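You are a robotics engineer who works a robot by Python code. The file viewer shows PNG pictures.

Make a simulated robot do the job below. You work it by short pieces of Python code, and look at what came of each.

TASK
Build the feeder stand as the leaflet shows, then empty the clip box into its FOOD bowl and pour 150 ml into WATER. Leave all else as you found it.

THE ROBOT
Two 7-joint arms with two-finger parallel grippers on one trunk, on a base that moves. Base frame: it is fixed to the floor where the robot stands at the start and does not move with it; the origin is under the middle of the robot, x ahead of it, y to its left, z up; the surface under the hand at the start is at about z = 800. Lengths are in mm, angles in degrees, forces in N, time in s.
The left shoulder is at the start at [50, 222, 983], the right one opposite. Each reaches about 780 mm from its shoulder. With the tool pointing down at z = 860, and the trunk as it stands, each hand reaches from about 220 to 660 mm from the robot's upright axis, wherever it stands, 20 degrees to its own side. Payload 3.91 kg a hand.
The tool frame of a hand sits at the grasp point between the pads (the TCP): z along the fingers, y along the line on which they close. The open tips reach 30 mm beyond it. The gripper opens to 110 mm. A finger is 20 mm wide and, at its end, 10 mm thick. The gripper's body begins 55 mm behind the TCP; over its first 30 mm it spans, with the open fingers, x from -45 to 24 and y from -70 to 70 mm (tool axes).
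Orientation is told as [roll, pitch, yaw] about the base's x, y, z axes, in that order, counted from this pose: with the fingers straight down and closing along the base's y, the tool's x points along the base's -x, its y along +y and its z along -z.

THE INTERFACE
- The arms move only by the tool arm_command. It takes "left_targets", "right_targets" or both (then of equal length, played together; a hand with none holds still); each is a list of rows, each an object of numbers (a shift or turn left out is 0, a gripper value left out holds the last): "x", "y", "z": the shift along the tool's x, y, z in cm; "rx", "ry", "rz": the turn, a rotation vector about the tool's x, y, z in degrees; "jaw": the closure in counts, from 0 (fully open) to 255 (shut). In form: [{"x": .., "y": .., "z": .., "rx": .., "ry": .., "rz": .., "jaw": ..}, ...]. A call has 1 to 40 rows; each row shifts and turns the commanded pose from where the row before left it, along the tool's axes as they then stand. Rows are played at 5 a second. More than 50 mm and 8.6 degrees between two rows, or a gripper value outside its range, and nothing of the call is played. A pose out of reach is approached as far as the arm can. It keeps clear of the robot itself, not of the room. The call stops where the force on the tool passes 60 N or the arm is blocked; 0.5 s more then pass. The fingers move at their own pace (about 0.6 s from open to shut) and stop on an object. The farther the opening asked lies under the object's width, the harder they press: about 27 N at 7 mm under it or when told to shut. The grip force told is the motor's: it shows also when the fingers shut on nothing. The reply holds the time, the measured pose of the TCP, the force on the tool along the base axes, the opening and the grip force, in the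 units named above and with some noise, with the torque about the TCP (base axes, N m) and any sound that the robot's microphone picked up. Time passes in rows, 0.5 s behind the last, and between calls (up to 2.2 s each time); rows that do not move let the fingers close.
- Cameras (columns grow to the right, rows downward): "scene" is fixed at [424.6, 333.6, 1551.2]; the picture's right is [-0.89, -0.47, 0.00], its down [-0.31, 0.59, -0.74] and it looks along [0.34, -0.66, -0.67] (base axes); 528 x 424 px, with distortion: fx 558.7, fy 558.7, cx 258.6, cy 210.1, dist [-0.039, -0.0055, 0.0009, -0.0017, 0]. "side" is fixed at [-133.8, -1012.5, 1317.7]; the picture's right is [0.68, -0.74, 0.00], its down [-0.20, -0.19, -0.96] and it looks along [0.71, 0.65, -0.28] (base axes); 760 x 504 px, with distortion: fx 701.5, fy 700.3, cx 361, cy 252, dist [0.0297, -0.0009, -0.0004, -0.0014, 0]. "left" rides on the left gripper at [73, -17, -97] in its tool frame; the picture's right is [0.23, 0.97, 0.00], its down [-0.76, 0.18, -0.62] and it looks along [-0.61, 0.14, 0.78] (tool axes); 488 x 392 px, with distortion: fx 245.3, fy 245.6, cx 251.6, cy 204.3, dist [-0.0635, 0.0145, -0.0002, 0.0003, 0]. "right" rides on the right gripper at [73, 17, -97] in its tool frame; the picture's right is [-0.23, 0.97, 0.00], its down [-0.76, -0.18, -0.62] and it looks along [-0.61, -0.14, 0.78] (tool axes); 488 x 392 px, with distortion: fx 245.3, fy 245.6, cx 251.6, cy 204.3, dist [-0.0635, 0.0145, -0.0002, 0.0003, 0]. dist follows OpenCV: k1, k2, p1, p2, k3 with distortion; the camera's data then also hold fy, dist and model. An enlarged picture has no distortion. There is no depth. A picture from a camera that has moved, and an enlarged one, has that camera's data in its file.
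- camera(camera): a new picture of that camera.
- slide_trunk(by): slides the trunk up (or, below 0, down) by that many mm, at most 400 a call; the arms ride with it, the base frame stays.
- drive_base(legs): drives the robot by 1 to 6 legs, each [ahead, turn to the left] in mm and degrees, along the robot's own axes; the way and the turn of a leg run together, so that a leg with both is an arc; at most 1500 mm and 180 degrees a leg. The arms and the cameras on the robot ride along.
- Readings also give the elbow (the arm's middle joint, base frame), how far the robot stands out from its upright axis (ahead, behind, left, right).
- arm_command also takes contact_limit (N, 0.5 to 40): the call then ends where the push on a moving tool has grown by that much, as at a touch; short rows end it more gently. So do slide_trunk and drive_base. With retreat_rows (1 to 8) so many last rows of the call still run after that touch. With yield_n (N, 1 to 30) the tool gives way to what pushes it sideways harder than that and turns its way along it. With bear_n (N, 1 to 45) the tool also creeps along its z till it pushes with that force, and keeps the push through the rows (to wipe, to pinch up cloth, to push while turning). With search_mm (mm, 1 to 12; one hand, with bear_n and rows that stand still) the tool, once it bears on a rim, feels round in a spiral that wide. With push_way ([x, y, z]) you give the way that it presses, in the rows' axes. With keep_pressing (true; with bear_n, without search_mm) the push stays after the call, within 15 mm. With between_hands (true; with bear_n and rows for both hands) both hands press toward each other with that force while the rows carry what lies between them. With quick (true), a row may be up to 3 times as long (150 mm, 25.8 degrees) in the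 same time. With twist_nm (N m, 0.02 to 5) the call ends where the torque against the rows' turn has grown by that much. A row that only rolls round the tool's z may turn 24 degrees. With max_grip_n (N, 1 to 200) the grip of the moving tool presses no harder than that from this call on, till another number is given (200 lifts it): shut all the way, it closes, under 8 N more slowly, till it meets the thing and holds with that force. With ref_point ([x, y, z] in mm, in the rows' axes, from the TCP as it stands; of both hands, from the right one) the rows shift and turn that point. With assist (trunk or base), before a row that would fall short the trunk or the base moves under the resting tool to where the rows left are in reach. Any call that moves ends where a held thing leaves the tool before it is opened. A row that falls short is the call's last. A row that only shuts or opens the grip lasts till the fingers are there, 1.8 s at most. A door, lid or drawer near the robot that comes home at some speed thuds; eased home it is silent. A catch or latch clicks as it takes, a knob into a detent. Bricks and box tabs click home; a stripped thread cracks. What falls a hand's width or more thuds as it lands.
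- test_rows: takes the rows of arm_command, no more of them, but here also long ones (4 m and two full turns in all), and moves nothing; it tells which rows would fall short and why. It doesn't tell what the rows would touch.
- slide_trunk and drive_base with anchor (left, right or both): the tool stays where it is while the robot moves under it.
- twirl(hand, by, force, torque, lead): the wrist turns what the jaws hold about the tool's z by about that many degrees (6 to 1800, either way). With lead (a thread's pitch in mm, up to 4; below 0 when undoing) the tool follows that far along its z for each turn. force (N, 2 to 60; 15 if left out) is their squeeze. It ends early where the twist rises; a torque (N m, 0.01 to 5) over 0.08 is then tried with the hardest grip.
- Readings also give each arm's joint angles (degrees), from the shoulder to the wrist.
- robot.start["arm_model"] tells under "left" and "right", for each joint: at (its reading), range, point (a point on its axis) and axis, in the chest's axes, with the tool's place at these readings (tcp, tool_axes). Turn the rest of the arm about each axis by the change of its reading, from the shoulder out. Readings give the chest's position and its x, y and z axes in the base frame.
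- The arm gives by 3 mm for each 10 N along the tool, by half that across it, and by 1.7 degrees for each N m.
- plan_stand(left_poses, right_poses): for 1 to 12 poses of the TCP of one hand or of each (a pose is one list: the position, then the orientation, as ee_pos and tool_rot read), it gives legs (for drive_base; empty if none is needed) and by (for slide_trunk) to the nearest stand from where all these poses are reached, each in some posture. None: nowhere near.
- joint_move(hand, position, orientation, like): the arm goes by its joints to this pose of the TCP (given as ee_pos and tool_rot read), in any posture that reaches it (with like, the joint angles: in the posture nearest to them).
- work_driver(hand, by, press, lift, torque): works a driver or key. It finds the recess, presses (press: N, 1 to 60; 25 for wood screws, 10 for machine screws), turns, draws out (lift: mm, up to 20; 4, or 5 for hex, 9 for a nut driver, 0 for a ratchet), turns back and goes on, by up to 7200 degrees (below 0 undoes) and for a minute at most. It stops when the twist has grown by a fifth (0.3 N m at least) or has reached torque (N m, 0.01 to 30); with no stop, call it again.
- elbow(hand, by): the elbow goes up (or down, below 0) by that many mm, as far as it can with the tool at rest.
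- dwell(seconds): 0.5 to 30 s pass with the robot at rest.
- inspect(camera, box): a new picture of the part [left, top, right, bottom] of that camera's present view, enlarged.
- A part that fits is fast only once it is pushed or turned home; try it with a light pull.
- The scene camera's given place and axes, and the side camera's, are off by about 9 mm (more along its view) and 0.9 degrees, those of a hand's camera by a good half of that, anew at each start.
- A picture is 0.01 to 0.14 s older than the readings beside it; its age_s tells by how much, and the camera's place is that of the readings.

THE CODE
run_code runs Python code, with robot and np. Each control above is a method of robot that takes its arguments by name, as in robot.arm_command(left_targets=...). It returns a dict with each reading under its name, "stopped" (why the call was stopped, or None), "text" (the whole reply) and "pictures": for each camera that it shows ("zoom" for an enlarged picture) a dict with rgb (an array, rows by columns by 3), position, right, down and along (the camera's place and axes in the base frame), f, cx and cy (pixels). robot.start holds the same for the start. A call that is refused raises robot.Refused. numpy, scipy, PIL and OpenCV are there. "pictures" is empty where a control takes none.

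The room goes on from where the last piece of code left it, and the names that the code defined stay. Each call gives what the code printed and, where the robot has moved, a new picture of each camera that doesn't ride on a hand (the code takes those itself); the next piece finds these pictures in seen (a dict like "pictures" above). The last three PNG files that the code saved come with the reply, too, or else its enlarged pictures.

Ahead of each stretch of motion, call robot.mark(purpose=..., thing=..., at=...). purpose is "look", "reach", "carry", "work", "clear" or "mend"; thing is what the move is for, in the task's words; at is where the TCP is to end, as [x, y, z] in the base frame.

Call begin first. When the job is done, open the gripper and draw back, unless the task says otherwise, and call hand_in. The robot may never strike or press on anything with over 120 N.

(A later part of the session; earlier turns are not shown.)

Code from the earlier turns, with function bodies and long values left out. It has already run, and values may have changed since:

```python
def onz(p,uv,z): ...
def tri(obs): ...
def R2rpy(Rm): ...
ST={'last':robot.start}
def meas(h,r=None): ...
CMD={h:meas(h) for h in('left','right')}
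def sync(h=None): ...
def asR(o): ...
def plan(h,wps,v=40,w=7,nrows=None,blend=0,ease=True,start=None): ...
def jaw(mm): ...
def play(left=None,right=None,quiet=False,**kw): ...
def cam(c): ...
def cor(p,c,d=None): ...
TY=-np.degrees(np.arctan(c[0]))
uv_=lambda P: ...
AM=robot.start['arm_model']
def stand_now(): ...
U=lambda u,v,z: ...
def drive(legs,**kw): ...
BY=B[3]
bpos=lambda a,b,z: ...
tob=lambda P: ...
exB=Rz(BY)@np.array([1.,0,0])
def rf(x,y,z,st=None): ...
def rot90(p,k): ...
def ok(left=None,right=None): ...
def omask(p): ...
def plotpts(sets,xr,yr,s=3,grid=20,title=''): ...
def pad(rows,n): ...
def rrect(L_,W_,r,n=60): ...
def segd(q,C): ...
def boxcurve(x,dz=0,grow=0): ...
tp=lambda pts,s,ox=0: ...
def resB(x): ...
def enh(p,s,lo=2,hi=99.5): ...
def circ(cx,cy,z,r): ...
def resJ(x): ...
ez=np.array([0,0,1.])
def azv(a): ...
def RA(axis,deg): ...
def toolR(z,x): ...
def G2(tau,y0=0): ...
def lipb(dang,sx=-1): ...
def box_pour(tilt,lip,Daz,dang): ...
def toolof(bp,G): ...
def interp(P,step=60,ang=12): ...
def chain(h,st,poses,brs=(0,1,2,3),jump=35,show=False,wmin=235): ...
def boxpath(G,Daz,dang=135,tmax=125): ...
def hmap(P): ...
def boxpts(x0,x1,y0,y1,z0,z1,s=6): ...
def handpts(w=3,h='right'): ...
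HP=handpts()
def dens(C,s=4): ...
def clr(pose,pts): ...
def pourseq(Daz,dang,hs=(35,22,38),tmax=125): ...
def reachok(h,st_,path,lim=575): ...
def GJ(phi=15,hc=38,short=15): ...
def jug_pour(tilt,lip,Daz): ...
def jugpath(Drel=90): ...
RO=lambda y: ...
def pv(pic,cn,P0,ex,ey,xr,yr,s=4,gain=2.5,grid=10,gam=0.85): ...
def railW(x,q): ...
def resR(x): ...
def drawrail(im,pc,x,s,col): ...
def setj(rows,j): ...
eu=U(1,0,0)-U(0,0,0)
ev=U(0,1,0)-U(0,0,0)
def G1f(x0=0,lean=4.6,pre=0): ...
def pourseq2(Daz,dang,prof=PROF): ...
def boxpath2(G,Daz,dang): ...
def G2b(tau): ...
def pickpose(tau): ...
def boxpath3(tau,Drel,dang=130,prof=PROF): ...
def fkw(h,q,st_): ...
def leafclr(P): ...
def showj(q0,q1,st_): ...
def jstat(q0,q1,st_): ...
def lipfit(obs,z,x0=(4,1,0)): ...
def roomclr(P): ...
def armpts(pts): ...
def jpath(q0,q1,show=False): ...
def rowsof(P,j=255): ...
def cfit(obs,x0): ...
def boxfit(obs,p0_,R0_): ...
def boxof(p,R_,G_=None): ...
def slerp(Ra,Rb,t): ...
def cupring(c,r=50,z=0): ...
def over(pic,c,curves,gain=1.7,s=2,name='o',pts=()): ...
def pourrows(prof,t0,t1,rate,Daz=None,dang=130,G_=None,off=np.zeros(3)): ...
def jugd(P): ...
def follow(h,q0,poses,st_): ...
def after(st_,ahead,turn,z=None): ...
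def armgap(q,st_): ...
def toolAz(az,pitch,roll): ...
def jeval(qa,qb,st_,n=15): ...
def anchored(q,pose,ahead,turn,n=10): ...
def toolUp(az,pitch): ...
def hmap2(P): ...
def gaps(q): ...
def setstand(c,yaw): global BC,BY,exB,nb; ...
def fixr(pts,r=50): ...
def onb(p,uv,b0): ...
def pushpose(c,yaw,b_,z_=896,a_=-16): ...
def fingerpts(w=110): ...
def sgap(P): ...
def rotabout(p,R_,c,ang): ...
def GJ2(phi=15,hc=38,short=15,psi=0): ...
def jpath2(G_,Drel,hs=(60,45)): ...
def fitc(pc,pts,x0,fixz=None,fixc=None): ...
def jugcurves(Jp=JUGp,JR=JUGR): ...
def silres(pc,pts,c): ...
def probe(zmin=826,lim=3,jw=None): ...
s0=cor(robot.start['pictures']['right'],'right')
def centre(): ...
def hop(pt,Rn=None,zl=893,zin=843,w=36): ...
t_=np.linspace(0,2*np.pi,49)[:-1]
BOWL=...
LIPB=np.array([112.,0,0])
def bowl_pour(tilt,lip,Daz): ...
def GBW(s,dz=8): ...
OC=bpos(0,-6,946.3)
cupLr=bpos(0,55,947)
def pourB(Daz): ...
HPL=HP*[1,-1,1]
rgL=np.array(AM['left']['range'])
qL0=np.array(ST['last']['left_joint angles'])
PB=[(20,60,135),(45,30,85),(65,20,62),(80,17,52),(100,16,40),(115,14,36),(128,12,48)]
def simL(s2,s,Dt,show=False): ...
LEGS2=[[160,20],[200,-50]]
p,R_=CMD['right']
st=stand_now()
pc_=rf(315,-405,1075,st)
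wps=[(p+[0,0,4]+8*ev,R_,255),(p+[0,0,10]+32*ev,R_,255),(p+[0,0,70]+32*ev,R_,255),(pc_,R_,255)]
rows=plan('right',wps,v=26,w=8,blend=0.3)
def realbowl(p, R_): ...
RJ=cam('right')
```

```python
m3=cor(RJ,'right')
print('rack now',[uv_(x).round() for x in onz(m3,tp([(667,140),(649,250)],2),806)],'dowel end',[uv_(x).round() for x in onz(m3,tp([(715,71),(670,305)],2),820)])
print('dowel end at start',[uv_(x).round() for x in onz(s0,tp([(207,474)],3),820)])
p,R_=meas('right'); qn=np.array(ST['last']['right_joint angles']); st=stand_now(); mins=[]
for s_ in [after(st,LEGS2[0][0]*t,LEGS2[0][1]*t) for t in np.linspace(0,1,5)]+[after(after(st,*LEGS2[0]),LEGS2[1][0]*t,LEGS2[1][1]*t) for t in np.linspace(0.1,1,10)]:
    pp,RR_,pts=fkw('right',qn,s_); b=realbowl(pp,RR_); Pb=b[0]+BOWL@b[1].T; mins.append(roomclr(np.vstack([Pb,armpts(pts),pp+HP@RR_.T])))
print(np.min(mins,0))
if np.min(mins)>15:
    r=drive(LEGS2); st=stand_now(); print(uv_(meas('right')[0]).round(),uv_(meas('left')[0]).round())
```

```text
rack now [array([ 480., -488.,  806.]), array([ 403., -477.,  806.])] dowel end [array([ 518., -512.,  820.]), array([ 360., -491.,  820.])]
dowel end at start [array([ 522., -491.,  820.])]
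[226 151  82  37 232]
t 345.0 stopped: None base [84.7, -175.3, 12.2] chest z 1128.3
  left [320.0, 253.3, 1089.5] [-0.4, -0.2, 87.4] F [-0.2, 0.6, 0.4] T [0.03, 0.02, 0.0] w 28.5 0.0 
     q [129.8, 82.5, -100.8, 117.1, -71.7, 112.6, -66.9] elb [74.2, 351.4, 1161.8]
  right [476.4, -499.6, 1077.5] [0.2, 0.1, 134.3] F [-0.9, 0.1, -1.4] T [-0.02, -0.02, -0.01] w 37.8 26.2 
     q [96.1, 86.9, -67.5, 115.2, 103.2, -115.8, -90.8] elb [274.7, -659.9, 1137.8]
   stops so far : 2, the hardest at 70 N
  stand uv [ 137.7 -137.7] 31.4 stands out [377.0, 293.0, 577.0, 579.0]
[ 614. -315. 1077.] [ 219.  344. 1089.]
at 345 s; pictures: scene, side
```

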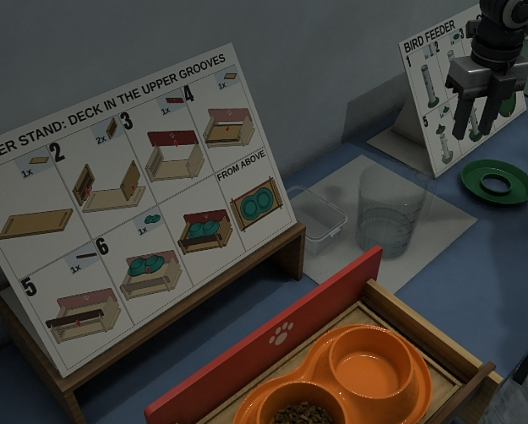

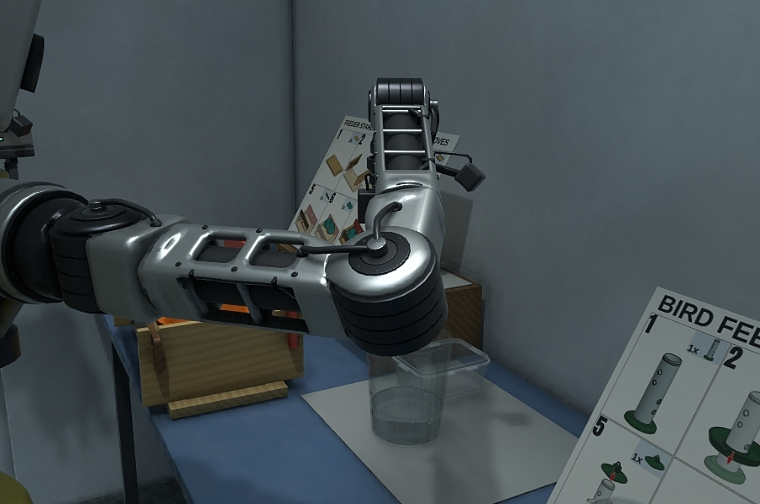

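```python
GO=GBW(-1); Rb=RA(ez,BY+90); gL=toolof((OC,Rb),GO); print(np.round(R2rpy(gL[1]),1))
sync('left'); p,R_=CMD['left']
rows=plan('left',[(gL[0]+[0,0,120]-50*eu+40*ev,slerp(R_,gL[1],0.8),jaw(60)),(gL[0]+[0,0,55],gL[1],jaw(60))],v=36,w=8,blend=0.8)
print(np.min([roomclr(p_+HPL@R2.T) for p_,R2,j in rows],0))
if ok(left=rows):
    robot.mark(purpose='mend',thing='orange bowl (the wrong one)',at=[float(x) for x in gL[0]])
    r=play(left=rows)
cur=[(cupring(bpos(0,55,946.3),49.5),(0,255,255)),(cupring(bpos(0,-67,946.3),49.5),(0,255,255))]
LO=cam('left'); ml=over(LO,'left',cur,gain=1.2,name='o1',s=3)
ZM1=robot.inspect(camera='scene',box=[190,260,510,424])['pictures']['zoom']; m1=over(ZM1,'scene',cur,name='o2',gain=1.5,s=3)
```

```text
[  0.    0.  157.7]
[359 241 999  28 999]
every row is in reach
t 347.9 stopped: None base [84.9, -175.2, 12.2] chest z 1125.8
  left [511.6, -27.9, 1010.3] [0.1, -0.1, 157.9] F [0.5, 0.0, -0.6] T [-0.01, 0.02, 0.02] w 60.6 0.0 
     q [115.1, 19.5, -109.5, 91.1, -66.1, 79.9, 31.2] elb [326.2, 188.9, 1241.5]
   left joints allow a turn about the tool's z of : [200.0, -160.0]
   stops so far : 2, the hardest at 70 N
at 348 s; pictures: scene, side, o1.png, o2.png
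```

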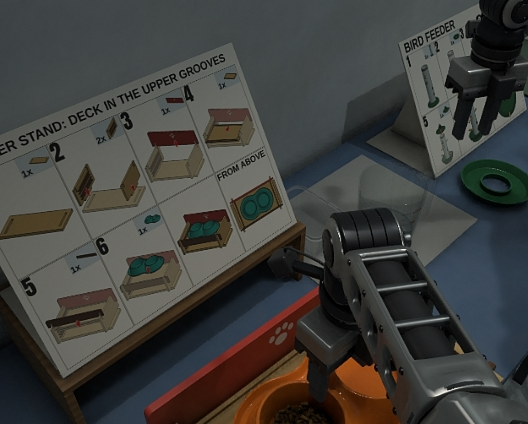

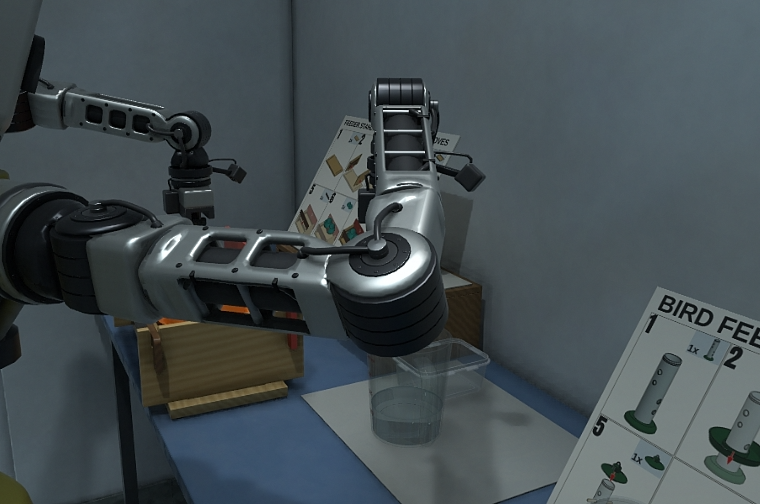

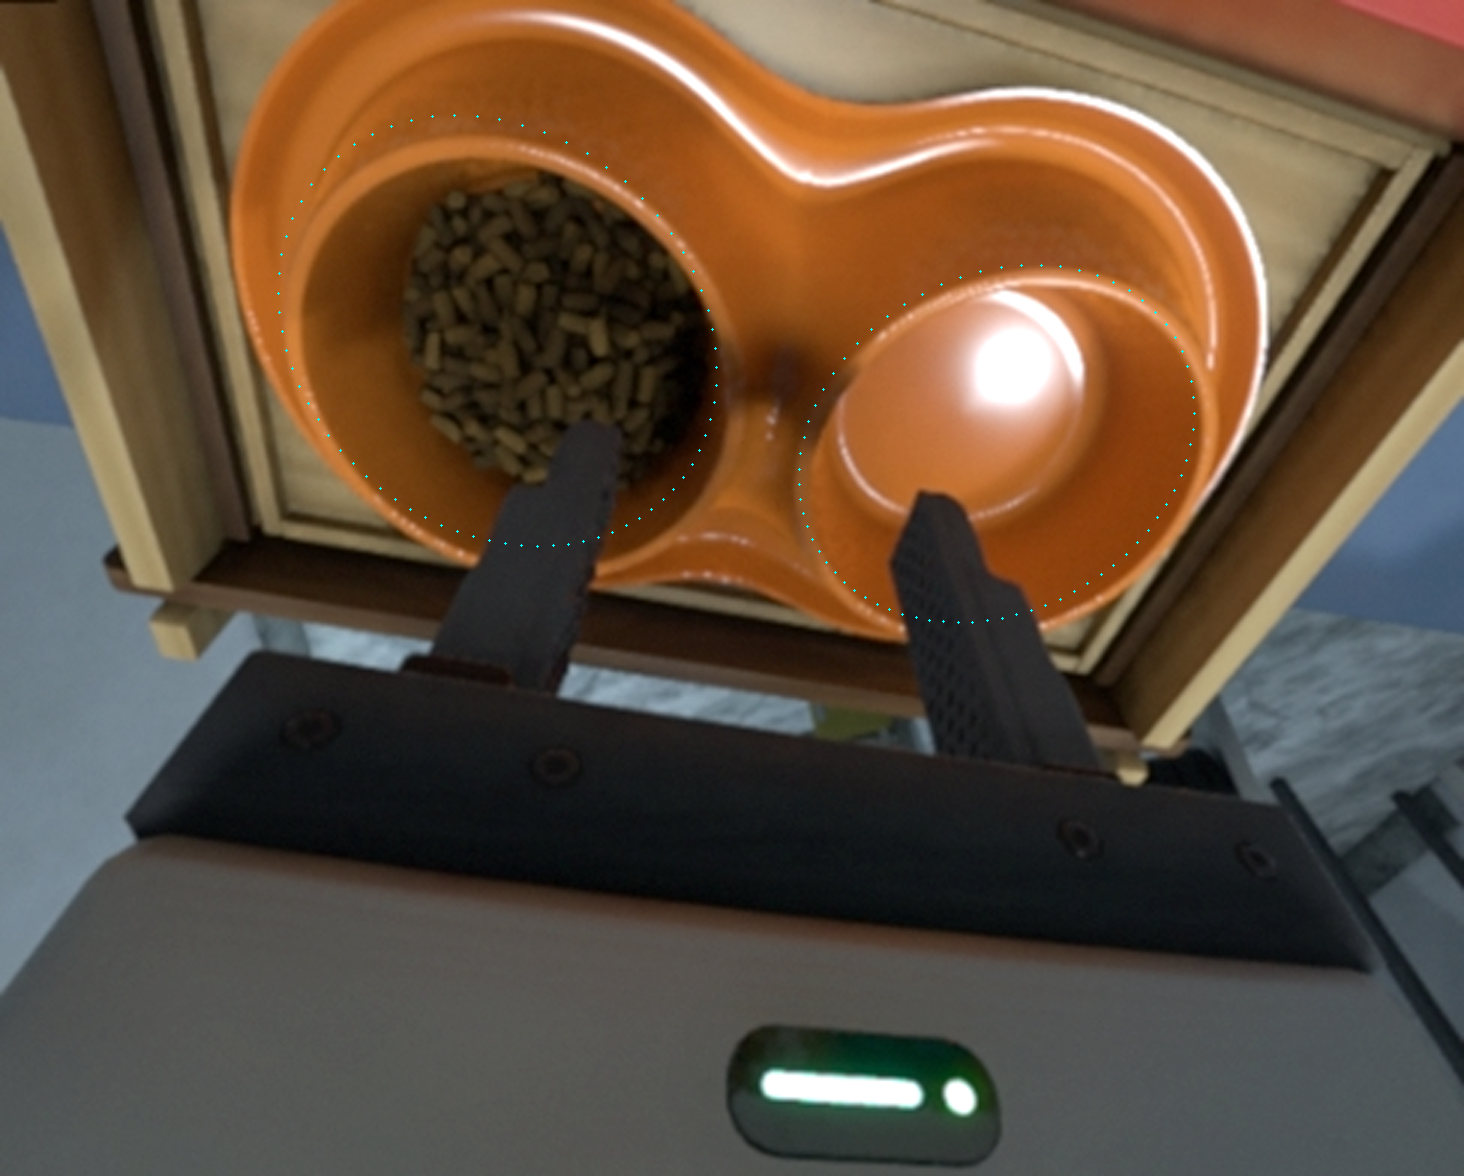

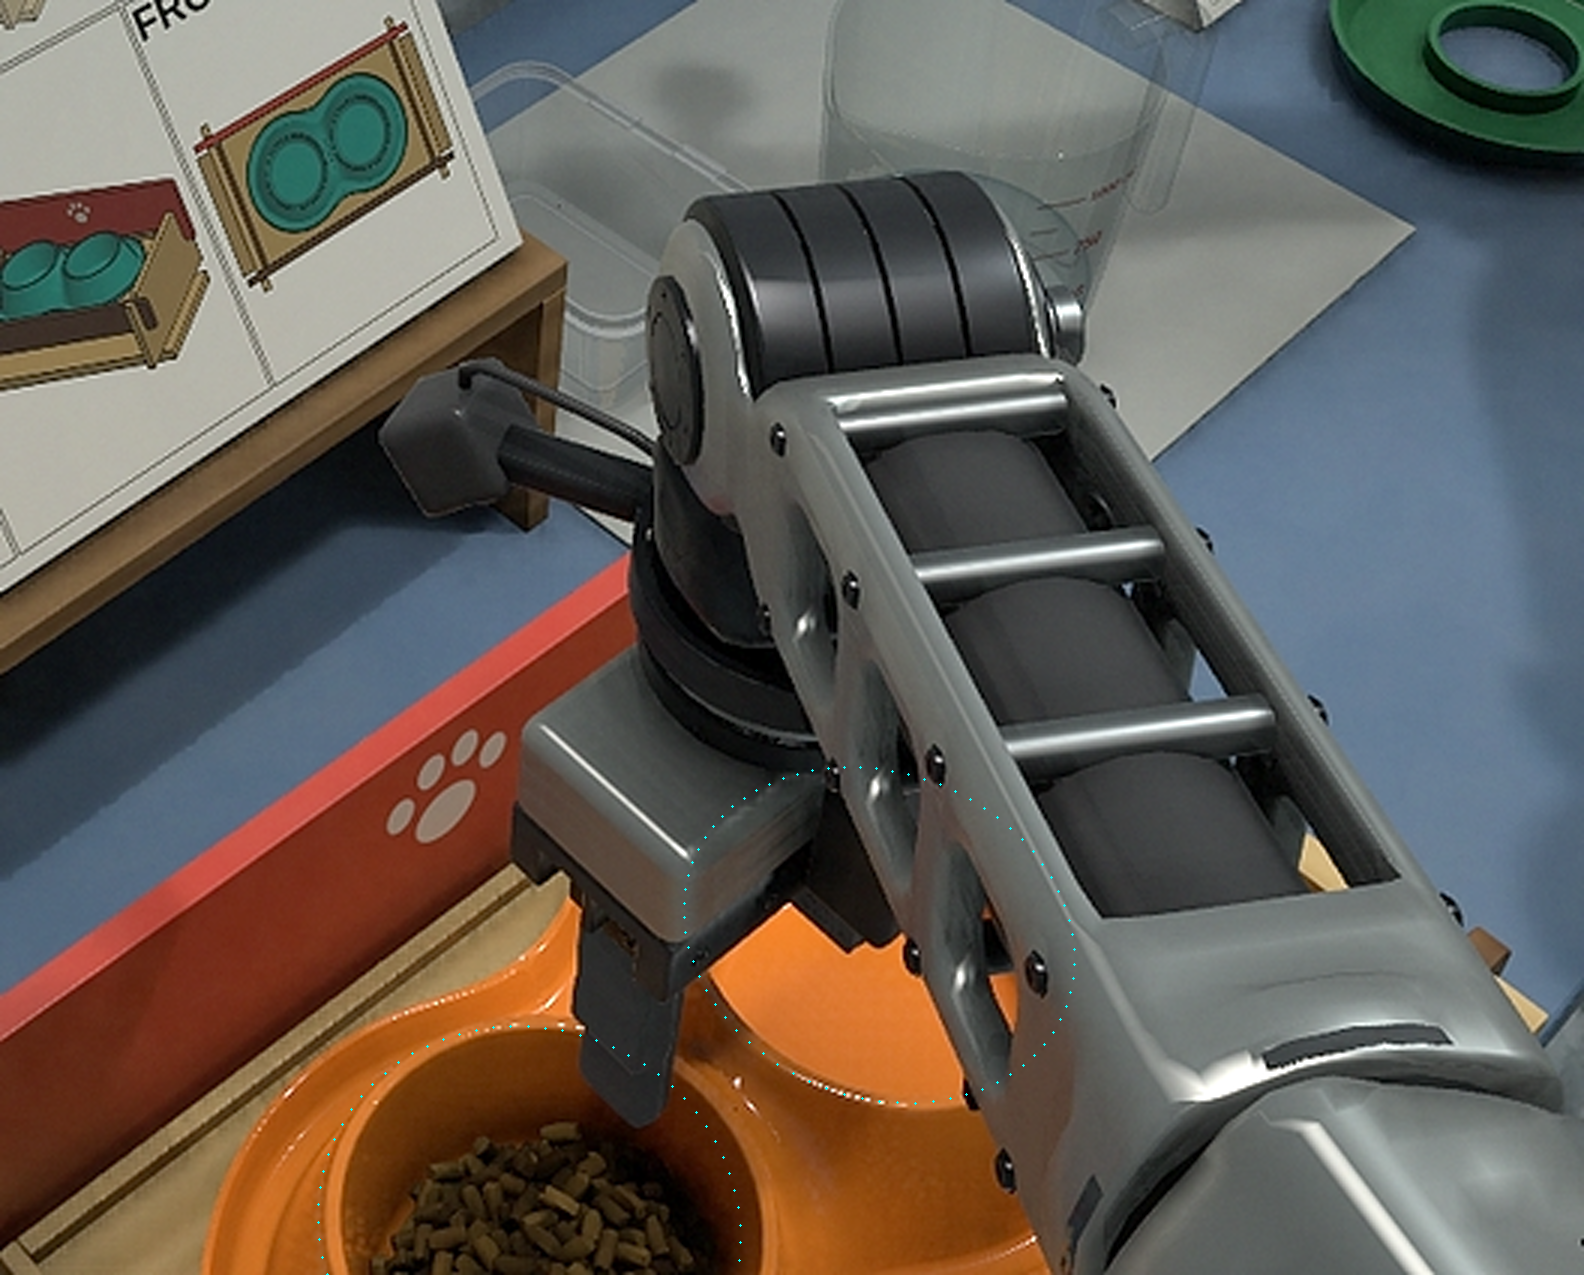

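```python
rl_=tp([(470,160),(385,180),(325,245),(302,330),(315,410),(370,495),(450,548),(620,560),(690,520),(722,440),(720,350),(680,255),(600,188)],3)
rr_=tp([(1030,288),(940,308),(860,372),(818,450),(812,520),(840,585),(890,620),(1060,610),(1140,560),(1192,490),(1200,410),(1165,335),(1100,296)],3)
cL,e1=fitc(ml,rl_,[*bpos(0,55,0)[:2],50],fixz=946.3); cR_,e2=fitc(ml,rr_,[*bpos(0,-67,0)[:2],50],fixz=946.3)
print(tob(np.r_[cL[:2],0])[0,:2].round(1),cL[3].round(1),e1.round(2),tob(np.r_[cR_[:2],0])[0,:2].round(1),cR_[3].round(1),e2.round(2),np.linalg.norm(cL[:2]-cR_[:2]).round(1))
sl_=tp([(520,1033),(430,1060),(365,1120),(340,1200),(345,1260),(700,1080),(752,1160),(763,1240)],3)
c3,e3=fitc(m1,sl_,[*bpos(0,55,0)[:2],50],fixz=946.3); print('scene left cup',tob(np.r_[c3[:2],0])[0,:2].round(1),c3[3].round(1),e3.round(2))
for z in (903,906,909):
    print(z,tob(onz(ml,tp([(276,520),(1080,657),(1412,152),(170,5),(915,5)],3),z))[:,:2].round(1).tolist())
```

```text
[-7.2 50.6] 50.1 0.72 [ -3.9 -71.2] 49.8 0.51 121.9
scene left cup [-4.2 50.9] 50.0 0.96
903 [[-88.3, 140.3], [-85.7, -155.6], [91.2, -155.8], [51.1, 142.9], [87.0, -22.1]]
906 [[-86.0, 138.5], [-83.4, -153.2], [90.9, -153.4], [51.4, 141.0], [86.8, -21.6]]
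909 [[-83.7, 136.7], [-81.2, -150.7], [90.6, -151.0], [51.7, 139.2], [86.6, -21.1]]
at 348 s; pictures: none, as the robot has not moved
```

```python
OC=np.r_[(cL[:2]+cR_[:2])/2+0.8*exB[:2],946.3]; Oaz=np.degrees(np.arctan2(*(cL[:2]-cR_[:2])[[1,0]]))-0.4; print(Oaz-BY)
GO=GBW(-1,5); gL=toolof((OC,RA(ez,Oaz)),GO); sync('left')
r=play(left=plan('left',[(gL[0]+[0,0,30],gL[1],jaw(47))],v=14,w=1))
sync('left'); r=play(left=plan('left',[(gL[0]+[0,0,22],gL[1],jaw(47)),(gL[0],gL[1],jaw(47))],v=5,w=1,ease=False),contact_limit=3)
p,R_=meas('left'); print('err',((p-gL[0])@gL[1]).round(1))
if not r['stopped'] or p[2]<gL[0][2]+5:
    p,R_=CMD['left']; r=play(left=[(p,R_,255)],max_grip_n=200); PGO=meas('left')
LO=cam('left'); ml=over(LO,'left',[],gain=1.2,name='o1',s=3)
```

```text
91.18085334116574
t 349.1 stopped: None base [85.0, -175.2, 12.2] chest z 1125.8
  left [507.6, -29.1, 979.8] [0.1, -0.3, 158.7] F [0.0, 0.4, 0.2] T [0.02, 0.0, 0.01] w 47.3 0.1 
     q [112.7, 19.7, -111.2, 93.3, -68.7, 76.6, 33.7] elb [334.4, 191.1, 1232.6]
   left joints allow a turn about the tool's z of : [210.0, -160.0]
   stops so far : 2, the hardest at 70 N
t 350.6 stopped: None base [85.0, -175.2, 12.2] chest z 1125.8
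  left [509.5, -28.7, 952.1] [-0.3, 0.2, 158.7] F [-0.6, -0.7, 0.0] T [-0.02, 0.0, -0.01] w 47.3 0.1 
     q [110.2, 19.3, -112.9, 94.2, -71.7, 73.5, 35.1] elb [339.2, 193.8, 1218.5]
   left joints allow a turn about the tool's z of : [210.0, -150.0]
   stops so far : 2, the hardest at 70 N
err [ 1.7 -1.7 -0.8]
t 351.5 stopped: None base [85.0, -175.2, 12.2] chest z 1125.8
  left [509.3, -28.7, 952.1] [0.0, 0.5, 159.1] F [1.0, -0.1, -0.2] T [-0.02, 0.0, 0.01] w 36.7 26.3 
     q [110.2, 19.5, -112.9, 94.5, -71.9, 73.2, 35.5] elb [336.5, 190.7, 1216.2]
   left_mean force : [0.15, -0.02, 0.17]
   right_mean force : [0.0, -0.1, -0.96]
   left joints allow a turn about the tool's z of : [210.0, -150.0]
   stops so far : 2, the hardest at 70 N
at 352 s; pictures: scene, side, o1.png
```

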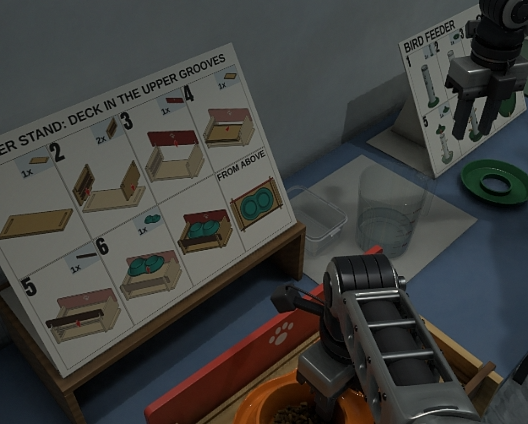

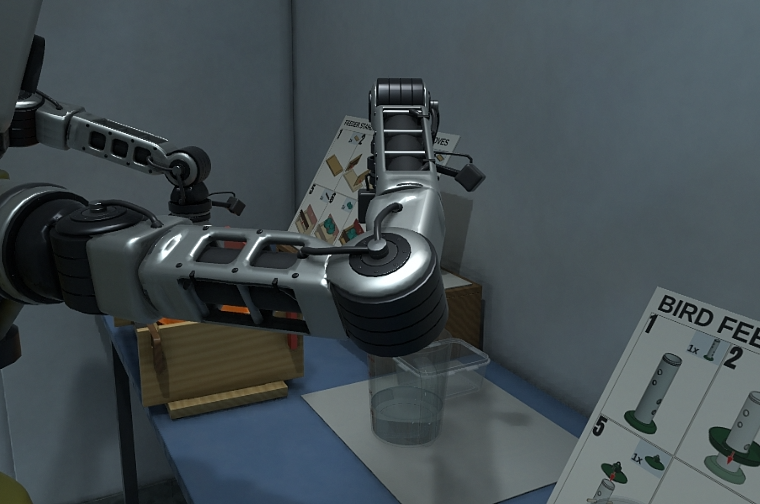

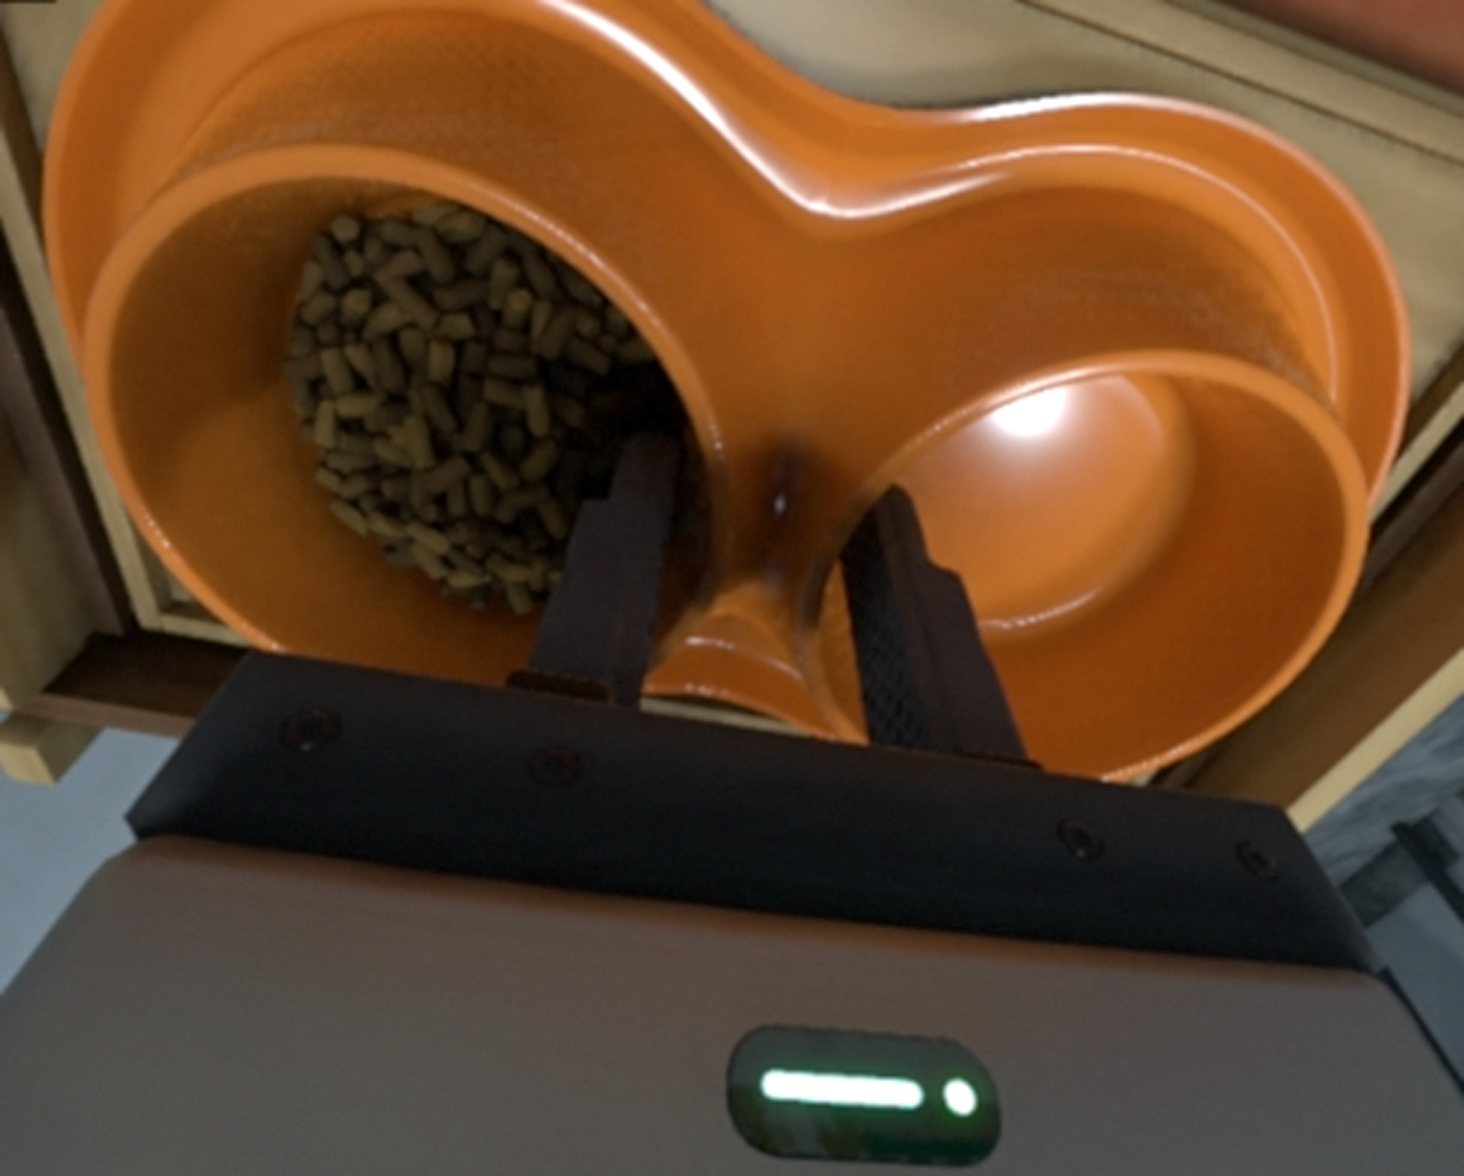

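```python
sync(); pl,Rl_=CMD['left']; pr_,Rr_=CMD['right']; st=stand_now()
GO=(RA(ez,Oaz).T@(PGO[0]-OC)*[0,1,1],RA(ez,Oaz).T@PGO[1]); print(GO[0].round(1))
Rw=toolof((OC,RA(ez,TY+130)),GO)[1]
rl=plan('left',[(pl+[0,0,25]+3*exB,Rl_,255),(pl+[0,0,85]+2*exB,Rl_,255),(U(440,210,1085),slerp(Rl_,Rw,0.15),255),(U(300,400,1090),Rw,255)],v=24,w=6,blend=0.6)
RPL=asR([0,0,BY+180]); DC=bpos(2.5,-7,946)
rr=plan('right',[(U(600,-120,1075),slerp(Rr_,RPL,0.6),255),(bpos(10,-60,1068),RPL,255),(bpos(-1,-7,1050),RPL,255)],v=32,w=6,blend=1.0)
n0=len(rl)+3-len(rr); rr=[(pr_,Rr_,255)]*n0+rr; rl=rl+[rl[-1]]*3
from scipy.spatial import cKDTree
dm=[];cl=[]
for a_,b_ in zip(rl,rr):
    bo=boxof(a_[0],a_[1],GO); Po=np.vstack([bo[0]+BOWL@bo[1].T,a_[0]+HPL@a_[1].T]); br=realbowl(b_[0],b_[1]); Pr=np.vstack([br[0]+BOWL@br[1].T,b_[0]+HP@b_[1].T])
    dm.append(round(cKDTree(Po).query(Pr)[0].min())); cl.append(min(roomclr(Pr)))
print(len(rl),n0,dm,cl)
good=ok(left=rl,right=rr)
if good and min(dm)>50 and min(cl)>5:
    robot.mark(purpose='carry',thing='double bowl of the kit (right), orange bowl out (left)',at=[float(x) for x in DC])
    r=play(left=rl,right=rr)
    RJ=cam('right'); m3=over(RJ,'right',[],gain=1.3,name='o3',s=3)
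    LO=cam('left'); ml=over(LO,'left',[],gain=1.2,name='o1',s=2)
    ZM1=robot.inspect(camera='scene',box=[190,260,510,424])['pictures']['zoom']; m1=over(ZM1,'scene',[],name='o2',gain=1.5,s=3)
```

```text
[ 0.  -1.5  5.8]
22 5 [233, 221, 212, 209, 222, 223, 212, 202, 194, 187, 180, 173, 165, 157, 149, 141, 134, 121, 98, 73, 59, 55] [82, 82, 82, 82, 82, 82, 81, 81, 81, 35, 35, 34, 34, 33, 32, 31, 30, 29, 42, 60, 53, 50]
every row is in reach
t 356.3 stopped: None base [85.0, -175.2, 12.2] chest z 1125.4
  left [413.0, 278.2, 1090.6] [0.0, 0.1, -159.4] F [-0.5, -0.3, -1.4] T [-0.03, 0.0, 0.0] w 36.7 26.9 
     q [133.6, 65.7, -116.6, 95.7, -71.9, 101.8, 36.3] elb [138.6, 334.2, 1215.3]
  right [513.9, -28.3, 1050.4] [0.0, 0.0, 157.4] F [-0.3, 1.0, -1.3] T [-0.01, -0.01, 0.05] w 37.8 26.0 
     q [101.9, 1.8, -84.1, 72.2, 99.6, -99.5, -73.5] elb [463.7, -309.7, 1191.7]
   left joints allow a turn about the tool's z of : [210.0, -140.0]
   right joints allow a turn about the tool's z of : [250.0, -90.0]
   stops so far : 2, the hardest at 70 N
at 356 s; pictures: scene, side, o3.png, o1.png, o2.png
```

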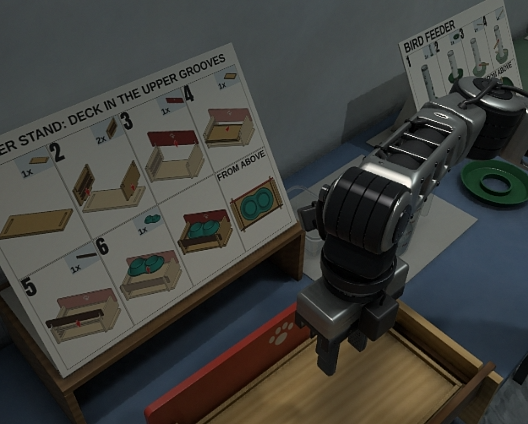

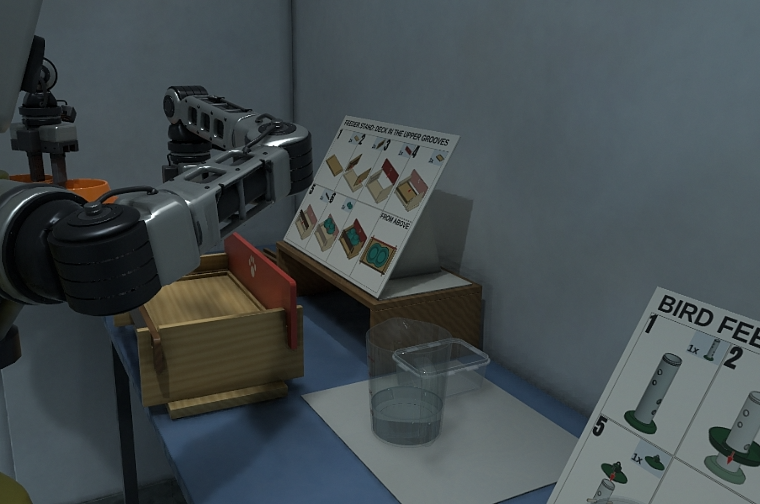

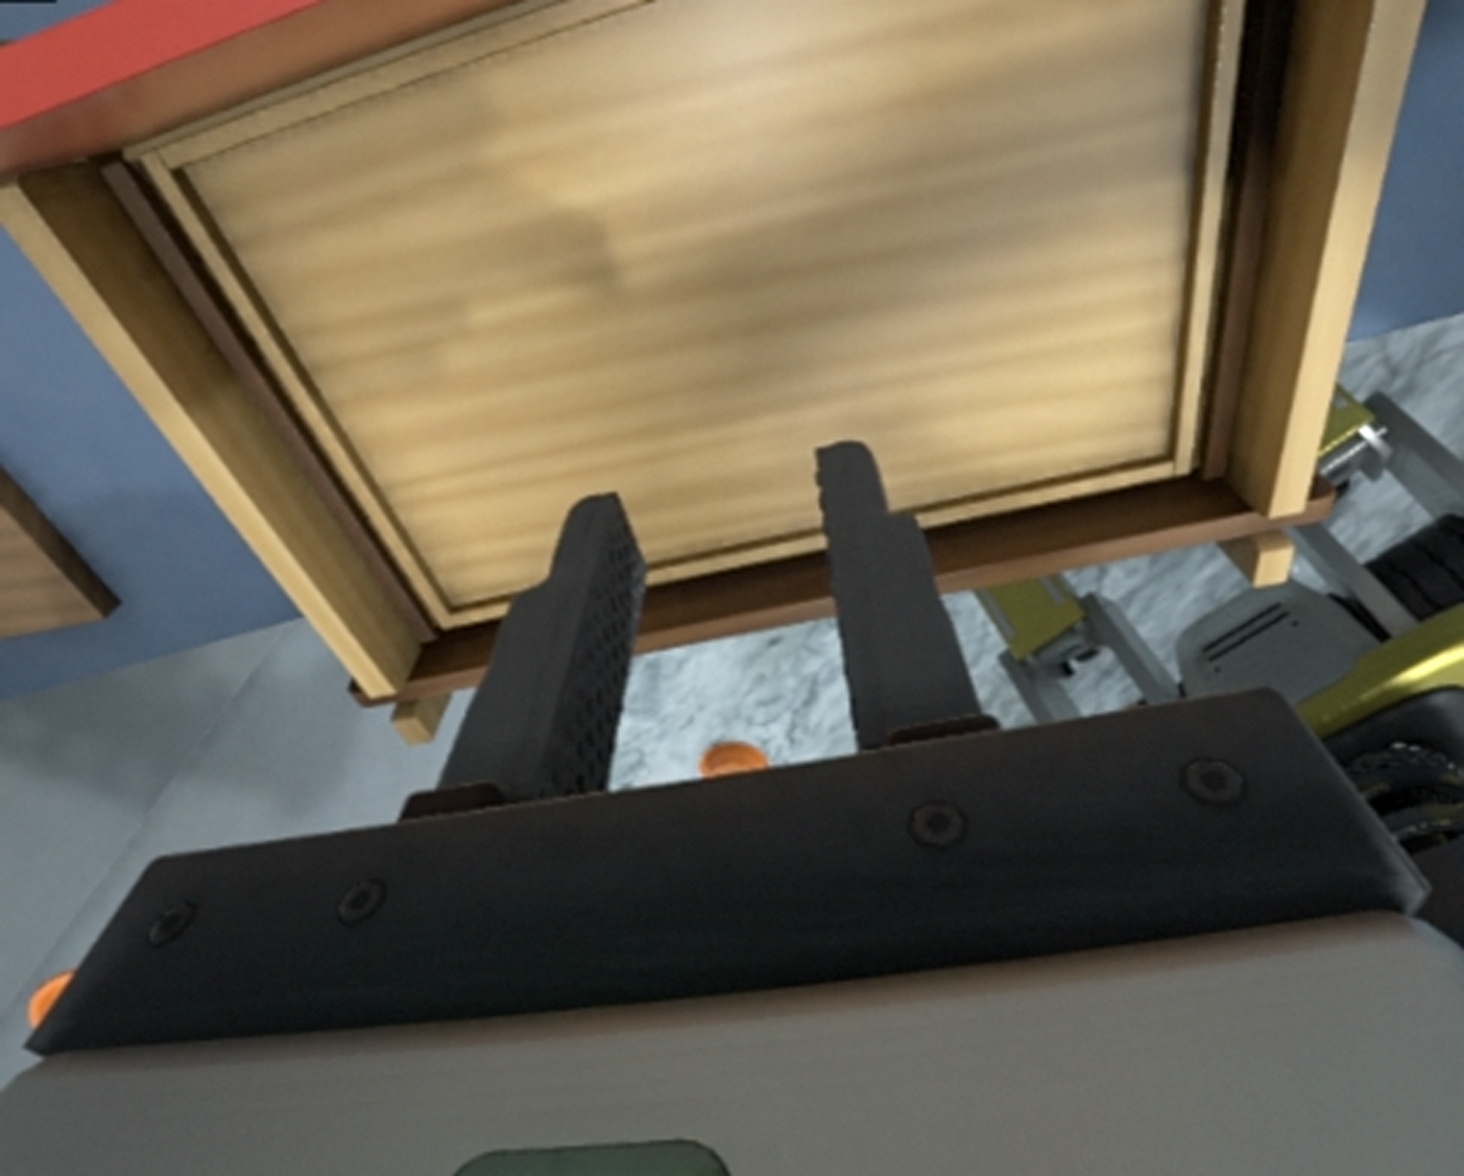

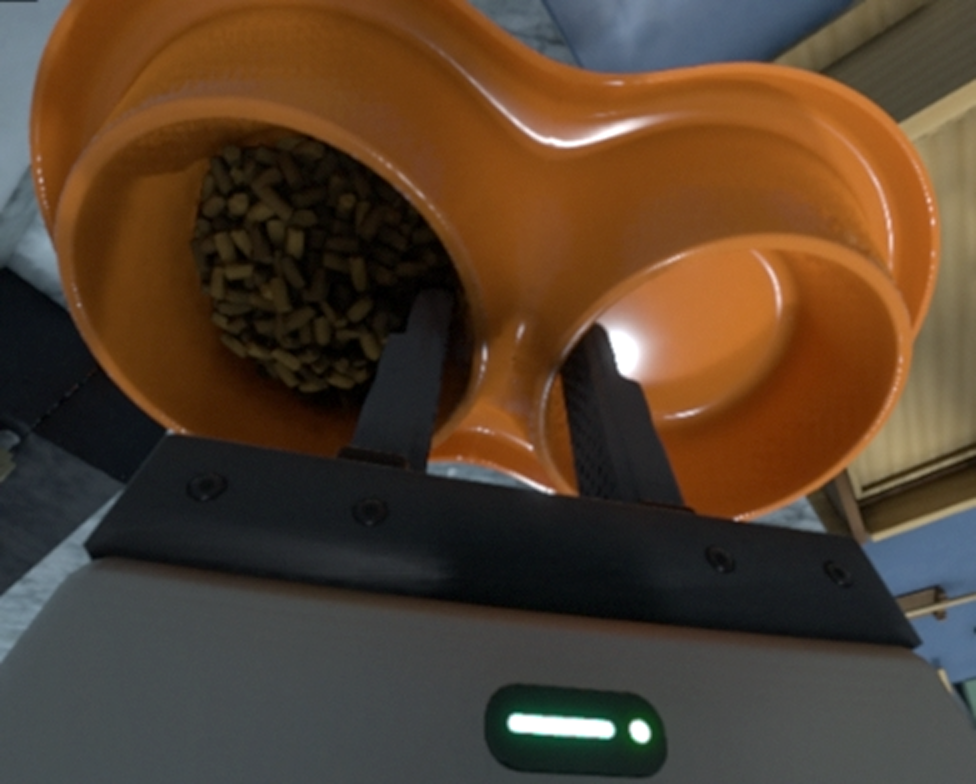

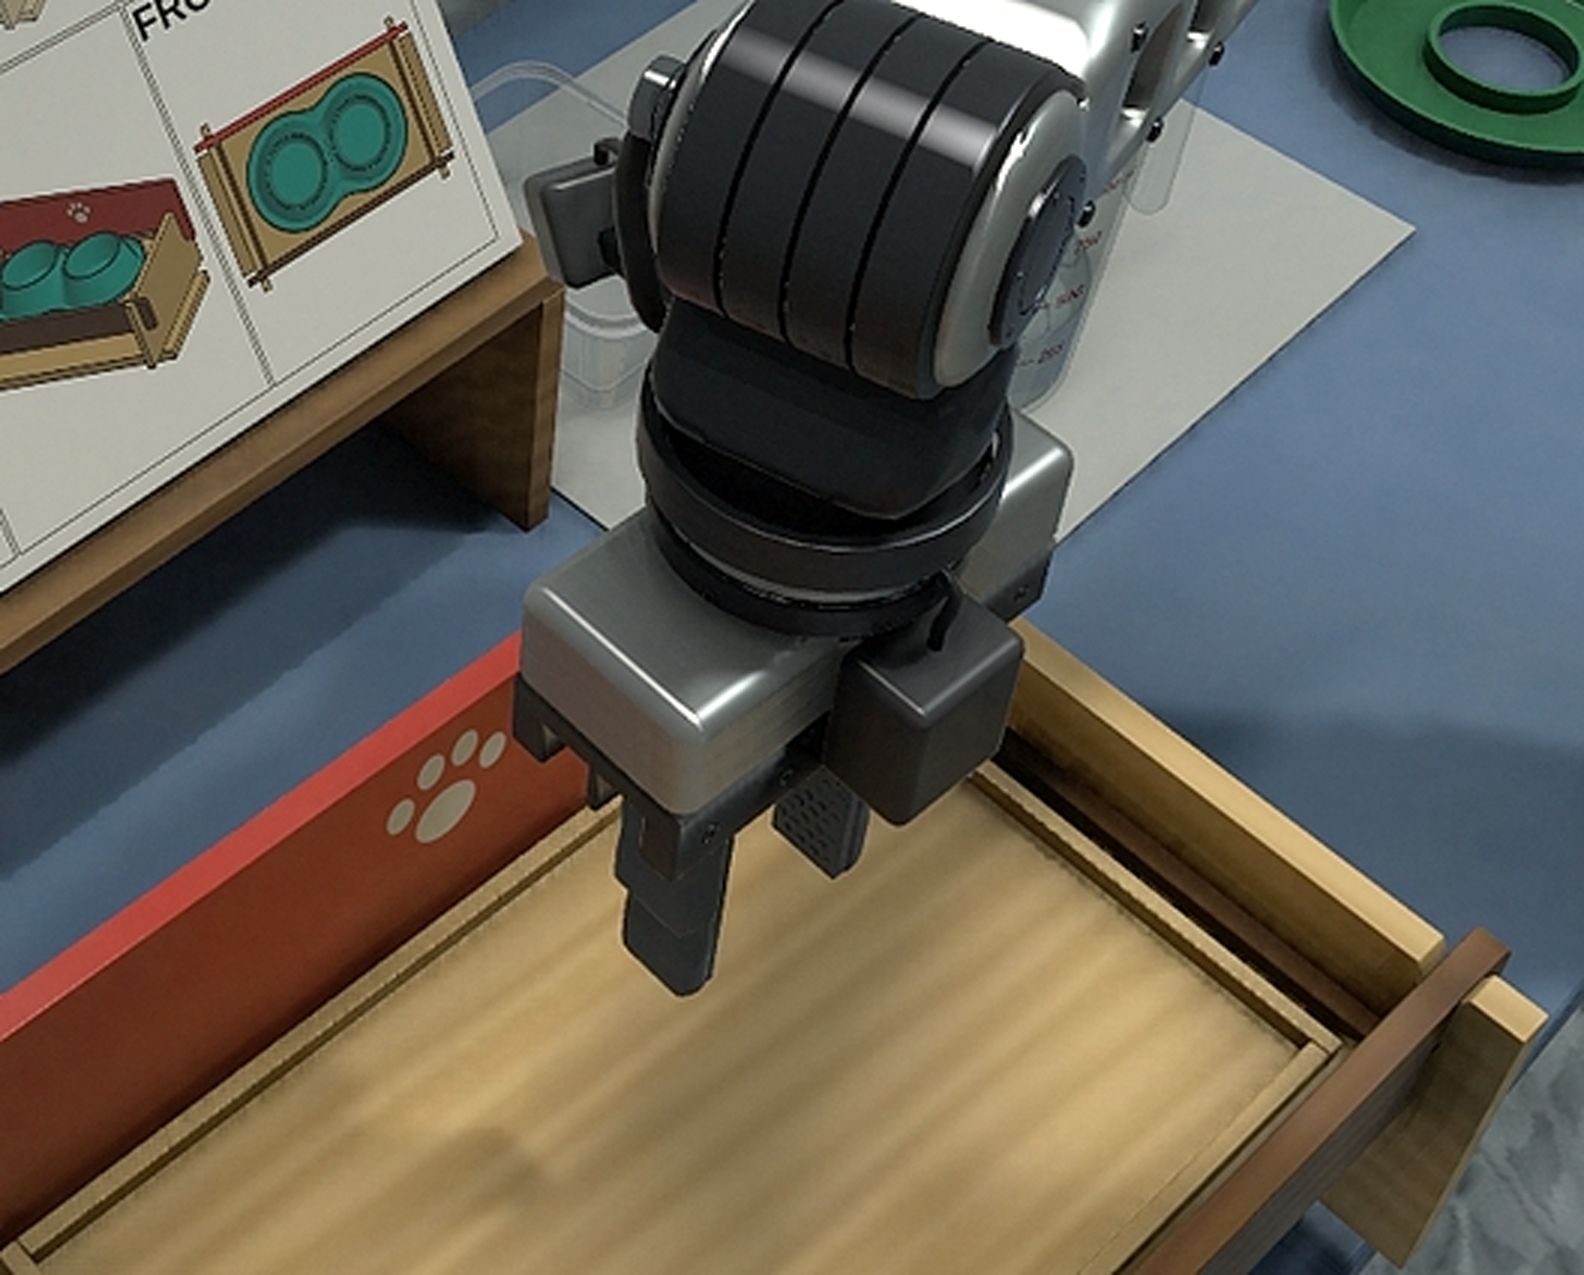

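```python
Xa,ea=tri([(m3,tp([(173,170)],3)),(m1,tp([(20,1243)],3))]); Xb,eb=tri([(m3,tp([(1177,466)],3)),(m1,tp([(1308,1043)],3))])
print(tob(Xa).round(1)+[0,0,817.4],ea,tob(Xb).round(1)+[0,0,817.4],eb)
zr=(Xa[2]+Xb[2])/2
Cn_=tob(onz(m3,tp([(173,170),(448,617),(1177,466),(1222,5),(640,2)],3),zr))[:,:2]; print(Cn_.round(1))
Cs_=tob(onz(m1,tp([(20,1243),(610,818),(975,768),(1308,1043),(1085,1265)],3),zr))[:,:2]; print(Cs_.round(1))
```

```text
[[ 87.6 141.  907.2]] [1.5, 1.5] [[ -82.9 -151.2  908.3]] [1.3, 1.3]
[[  86.2  139.7]
 [ -84.3  139.9]
 [ -83.9 -152.9]
 [  54.3 -151.3]
 [  88.2   -3.5]]
[[  88.9  141.6]
 [  85.7  -58.5]
 [  30.9 -150.9]
 [ -82.7 -150. ]
 [ -83.8  -56.5]]
at 356 s; pictures: none, as the robot has not moved
```

```python
DC=bpos(1.75,-5.4,946.3); tp_=bpos(3.3,-5.4,944); sync('right')
r=play(right=plan('right',[(bpos(1.5,-5.4,1010),RPL,255),(bpos(2.5,-5.4,975),RPL,255)],v=18,w=1))
sync('right'); r=play(right=plan('right',[(tp_+[0,0,20],RPL,255),(tp_-[0,0,7],RPL,255)],v=4,w=1,ease=False),contact_limit=4)
p,R_=meas('right'); print('at',tob(p).round(1)+[0,0,817.4],'yaw',round(R2rpy(R_)[2]-BY-180,1))
```

```text
t 357.9 stopped: None base [85.0, -175.2, 12.2] chest z 1124.8
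  right [515.7, -28.5, 972.5] [0.1, 0.0, 157.9] F [-0.2, 0.8, -1.6] T [-0.04, -0.02, 0.01] w 37.8 26.9 
     q [94.9, 2.9, -89.4, 75.8, 94.6, -92.1, -72.9] elb [471.6, -312.6, 1150.5]
   right joints allow a turn about the tool's z of : [250.0, -90.0]
   stops so far : 2, the hardest at 70 N
  resync right err 13.1 0.5
t 360.1 stopped: stopped in row 8 (right hand): the force on the tool changed by as much as was asked; the commanded pose now lies on the row's line, as far along as the tool got base [85.0, -175.2, 12.2] chest z 1124.7
  right [515.8, -27.5, 950.1] [0.4, 0.2, 157.9] F [-0.1, -0.5, 1.5] T [-0.02, 0.04, 0.02] w 37.7 26.1 
     q [92.5, 2.7, -90.6, 75.7, 92.6, -90.6, -72.8] elb [469.8, -307.4, 1138.0]
   right joints allow a turn about the tool's z of : [240.0, -100.0]
   stops so far : 2, the hardest at 70 N
   stopped in row 8 (right hand) : the force on the tool changed by as much as was asked; the commanded pose now lies on the row's line, as far along as the tool got
at [[  2.3  -5.1 950.1]] yaw 0.2
at 360 s; pictures: scene, side
```

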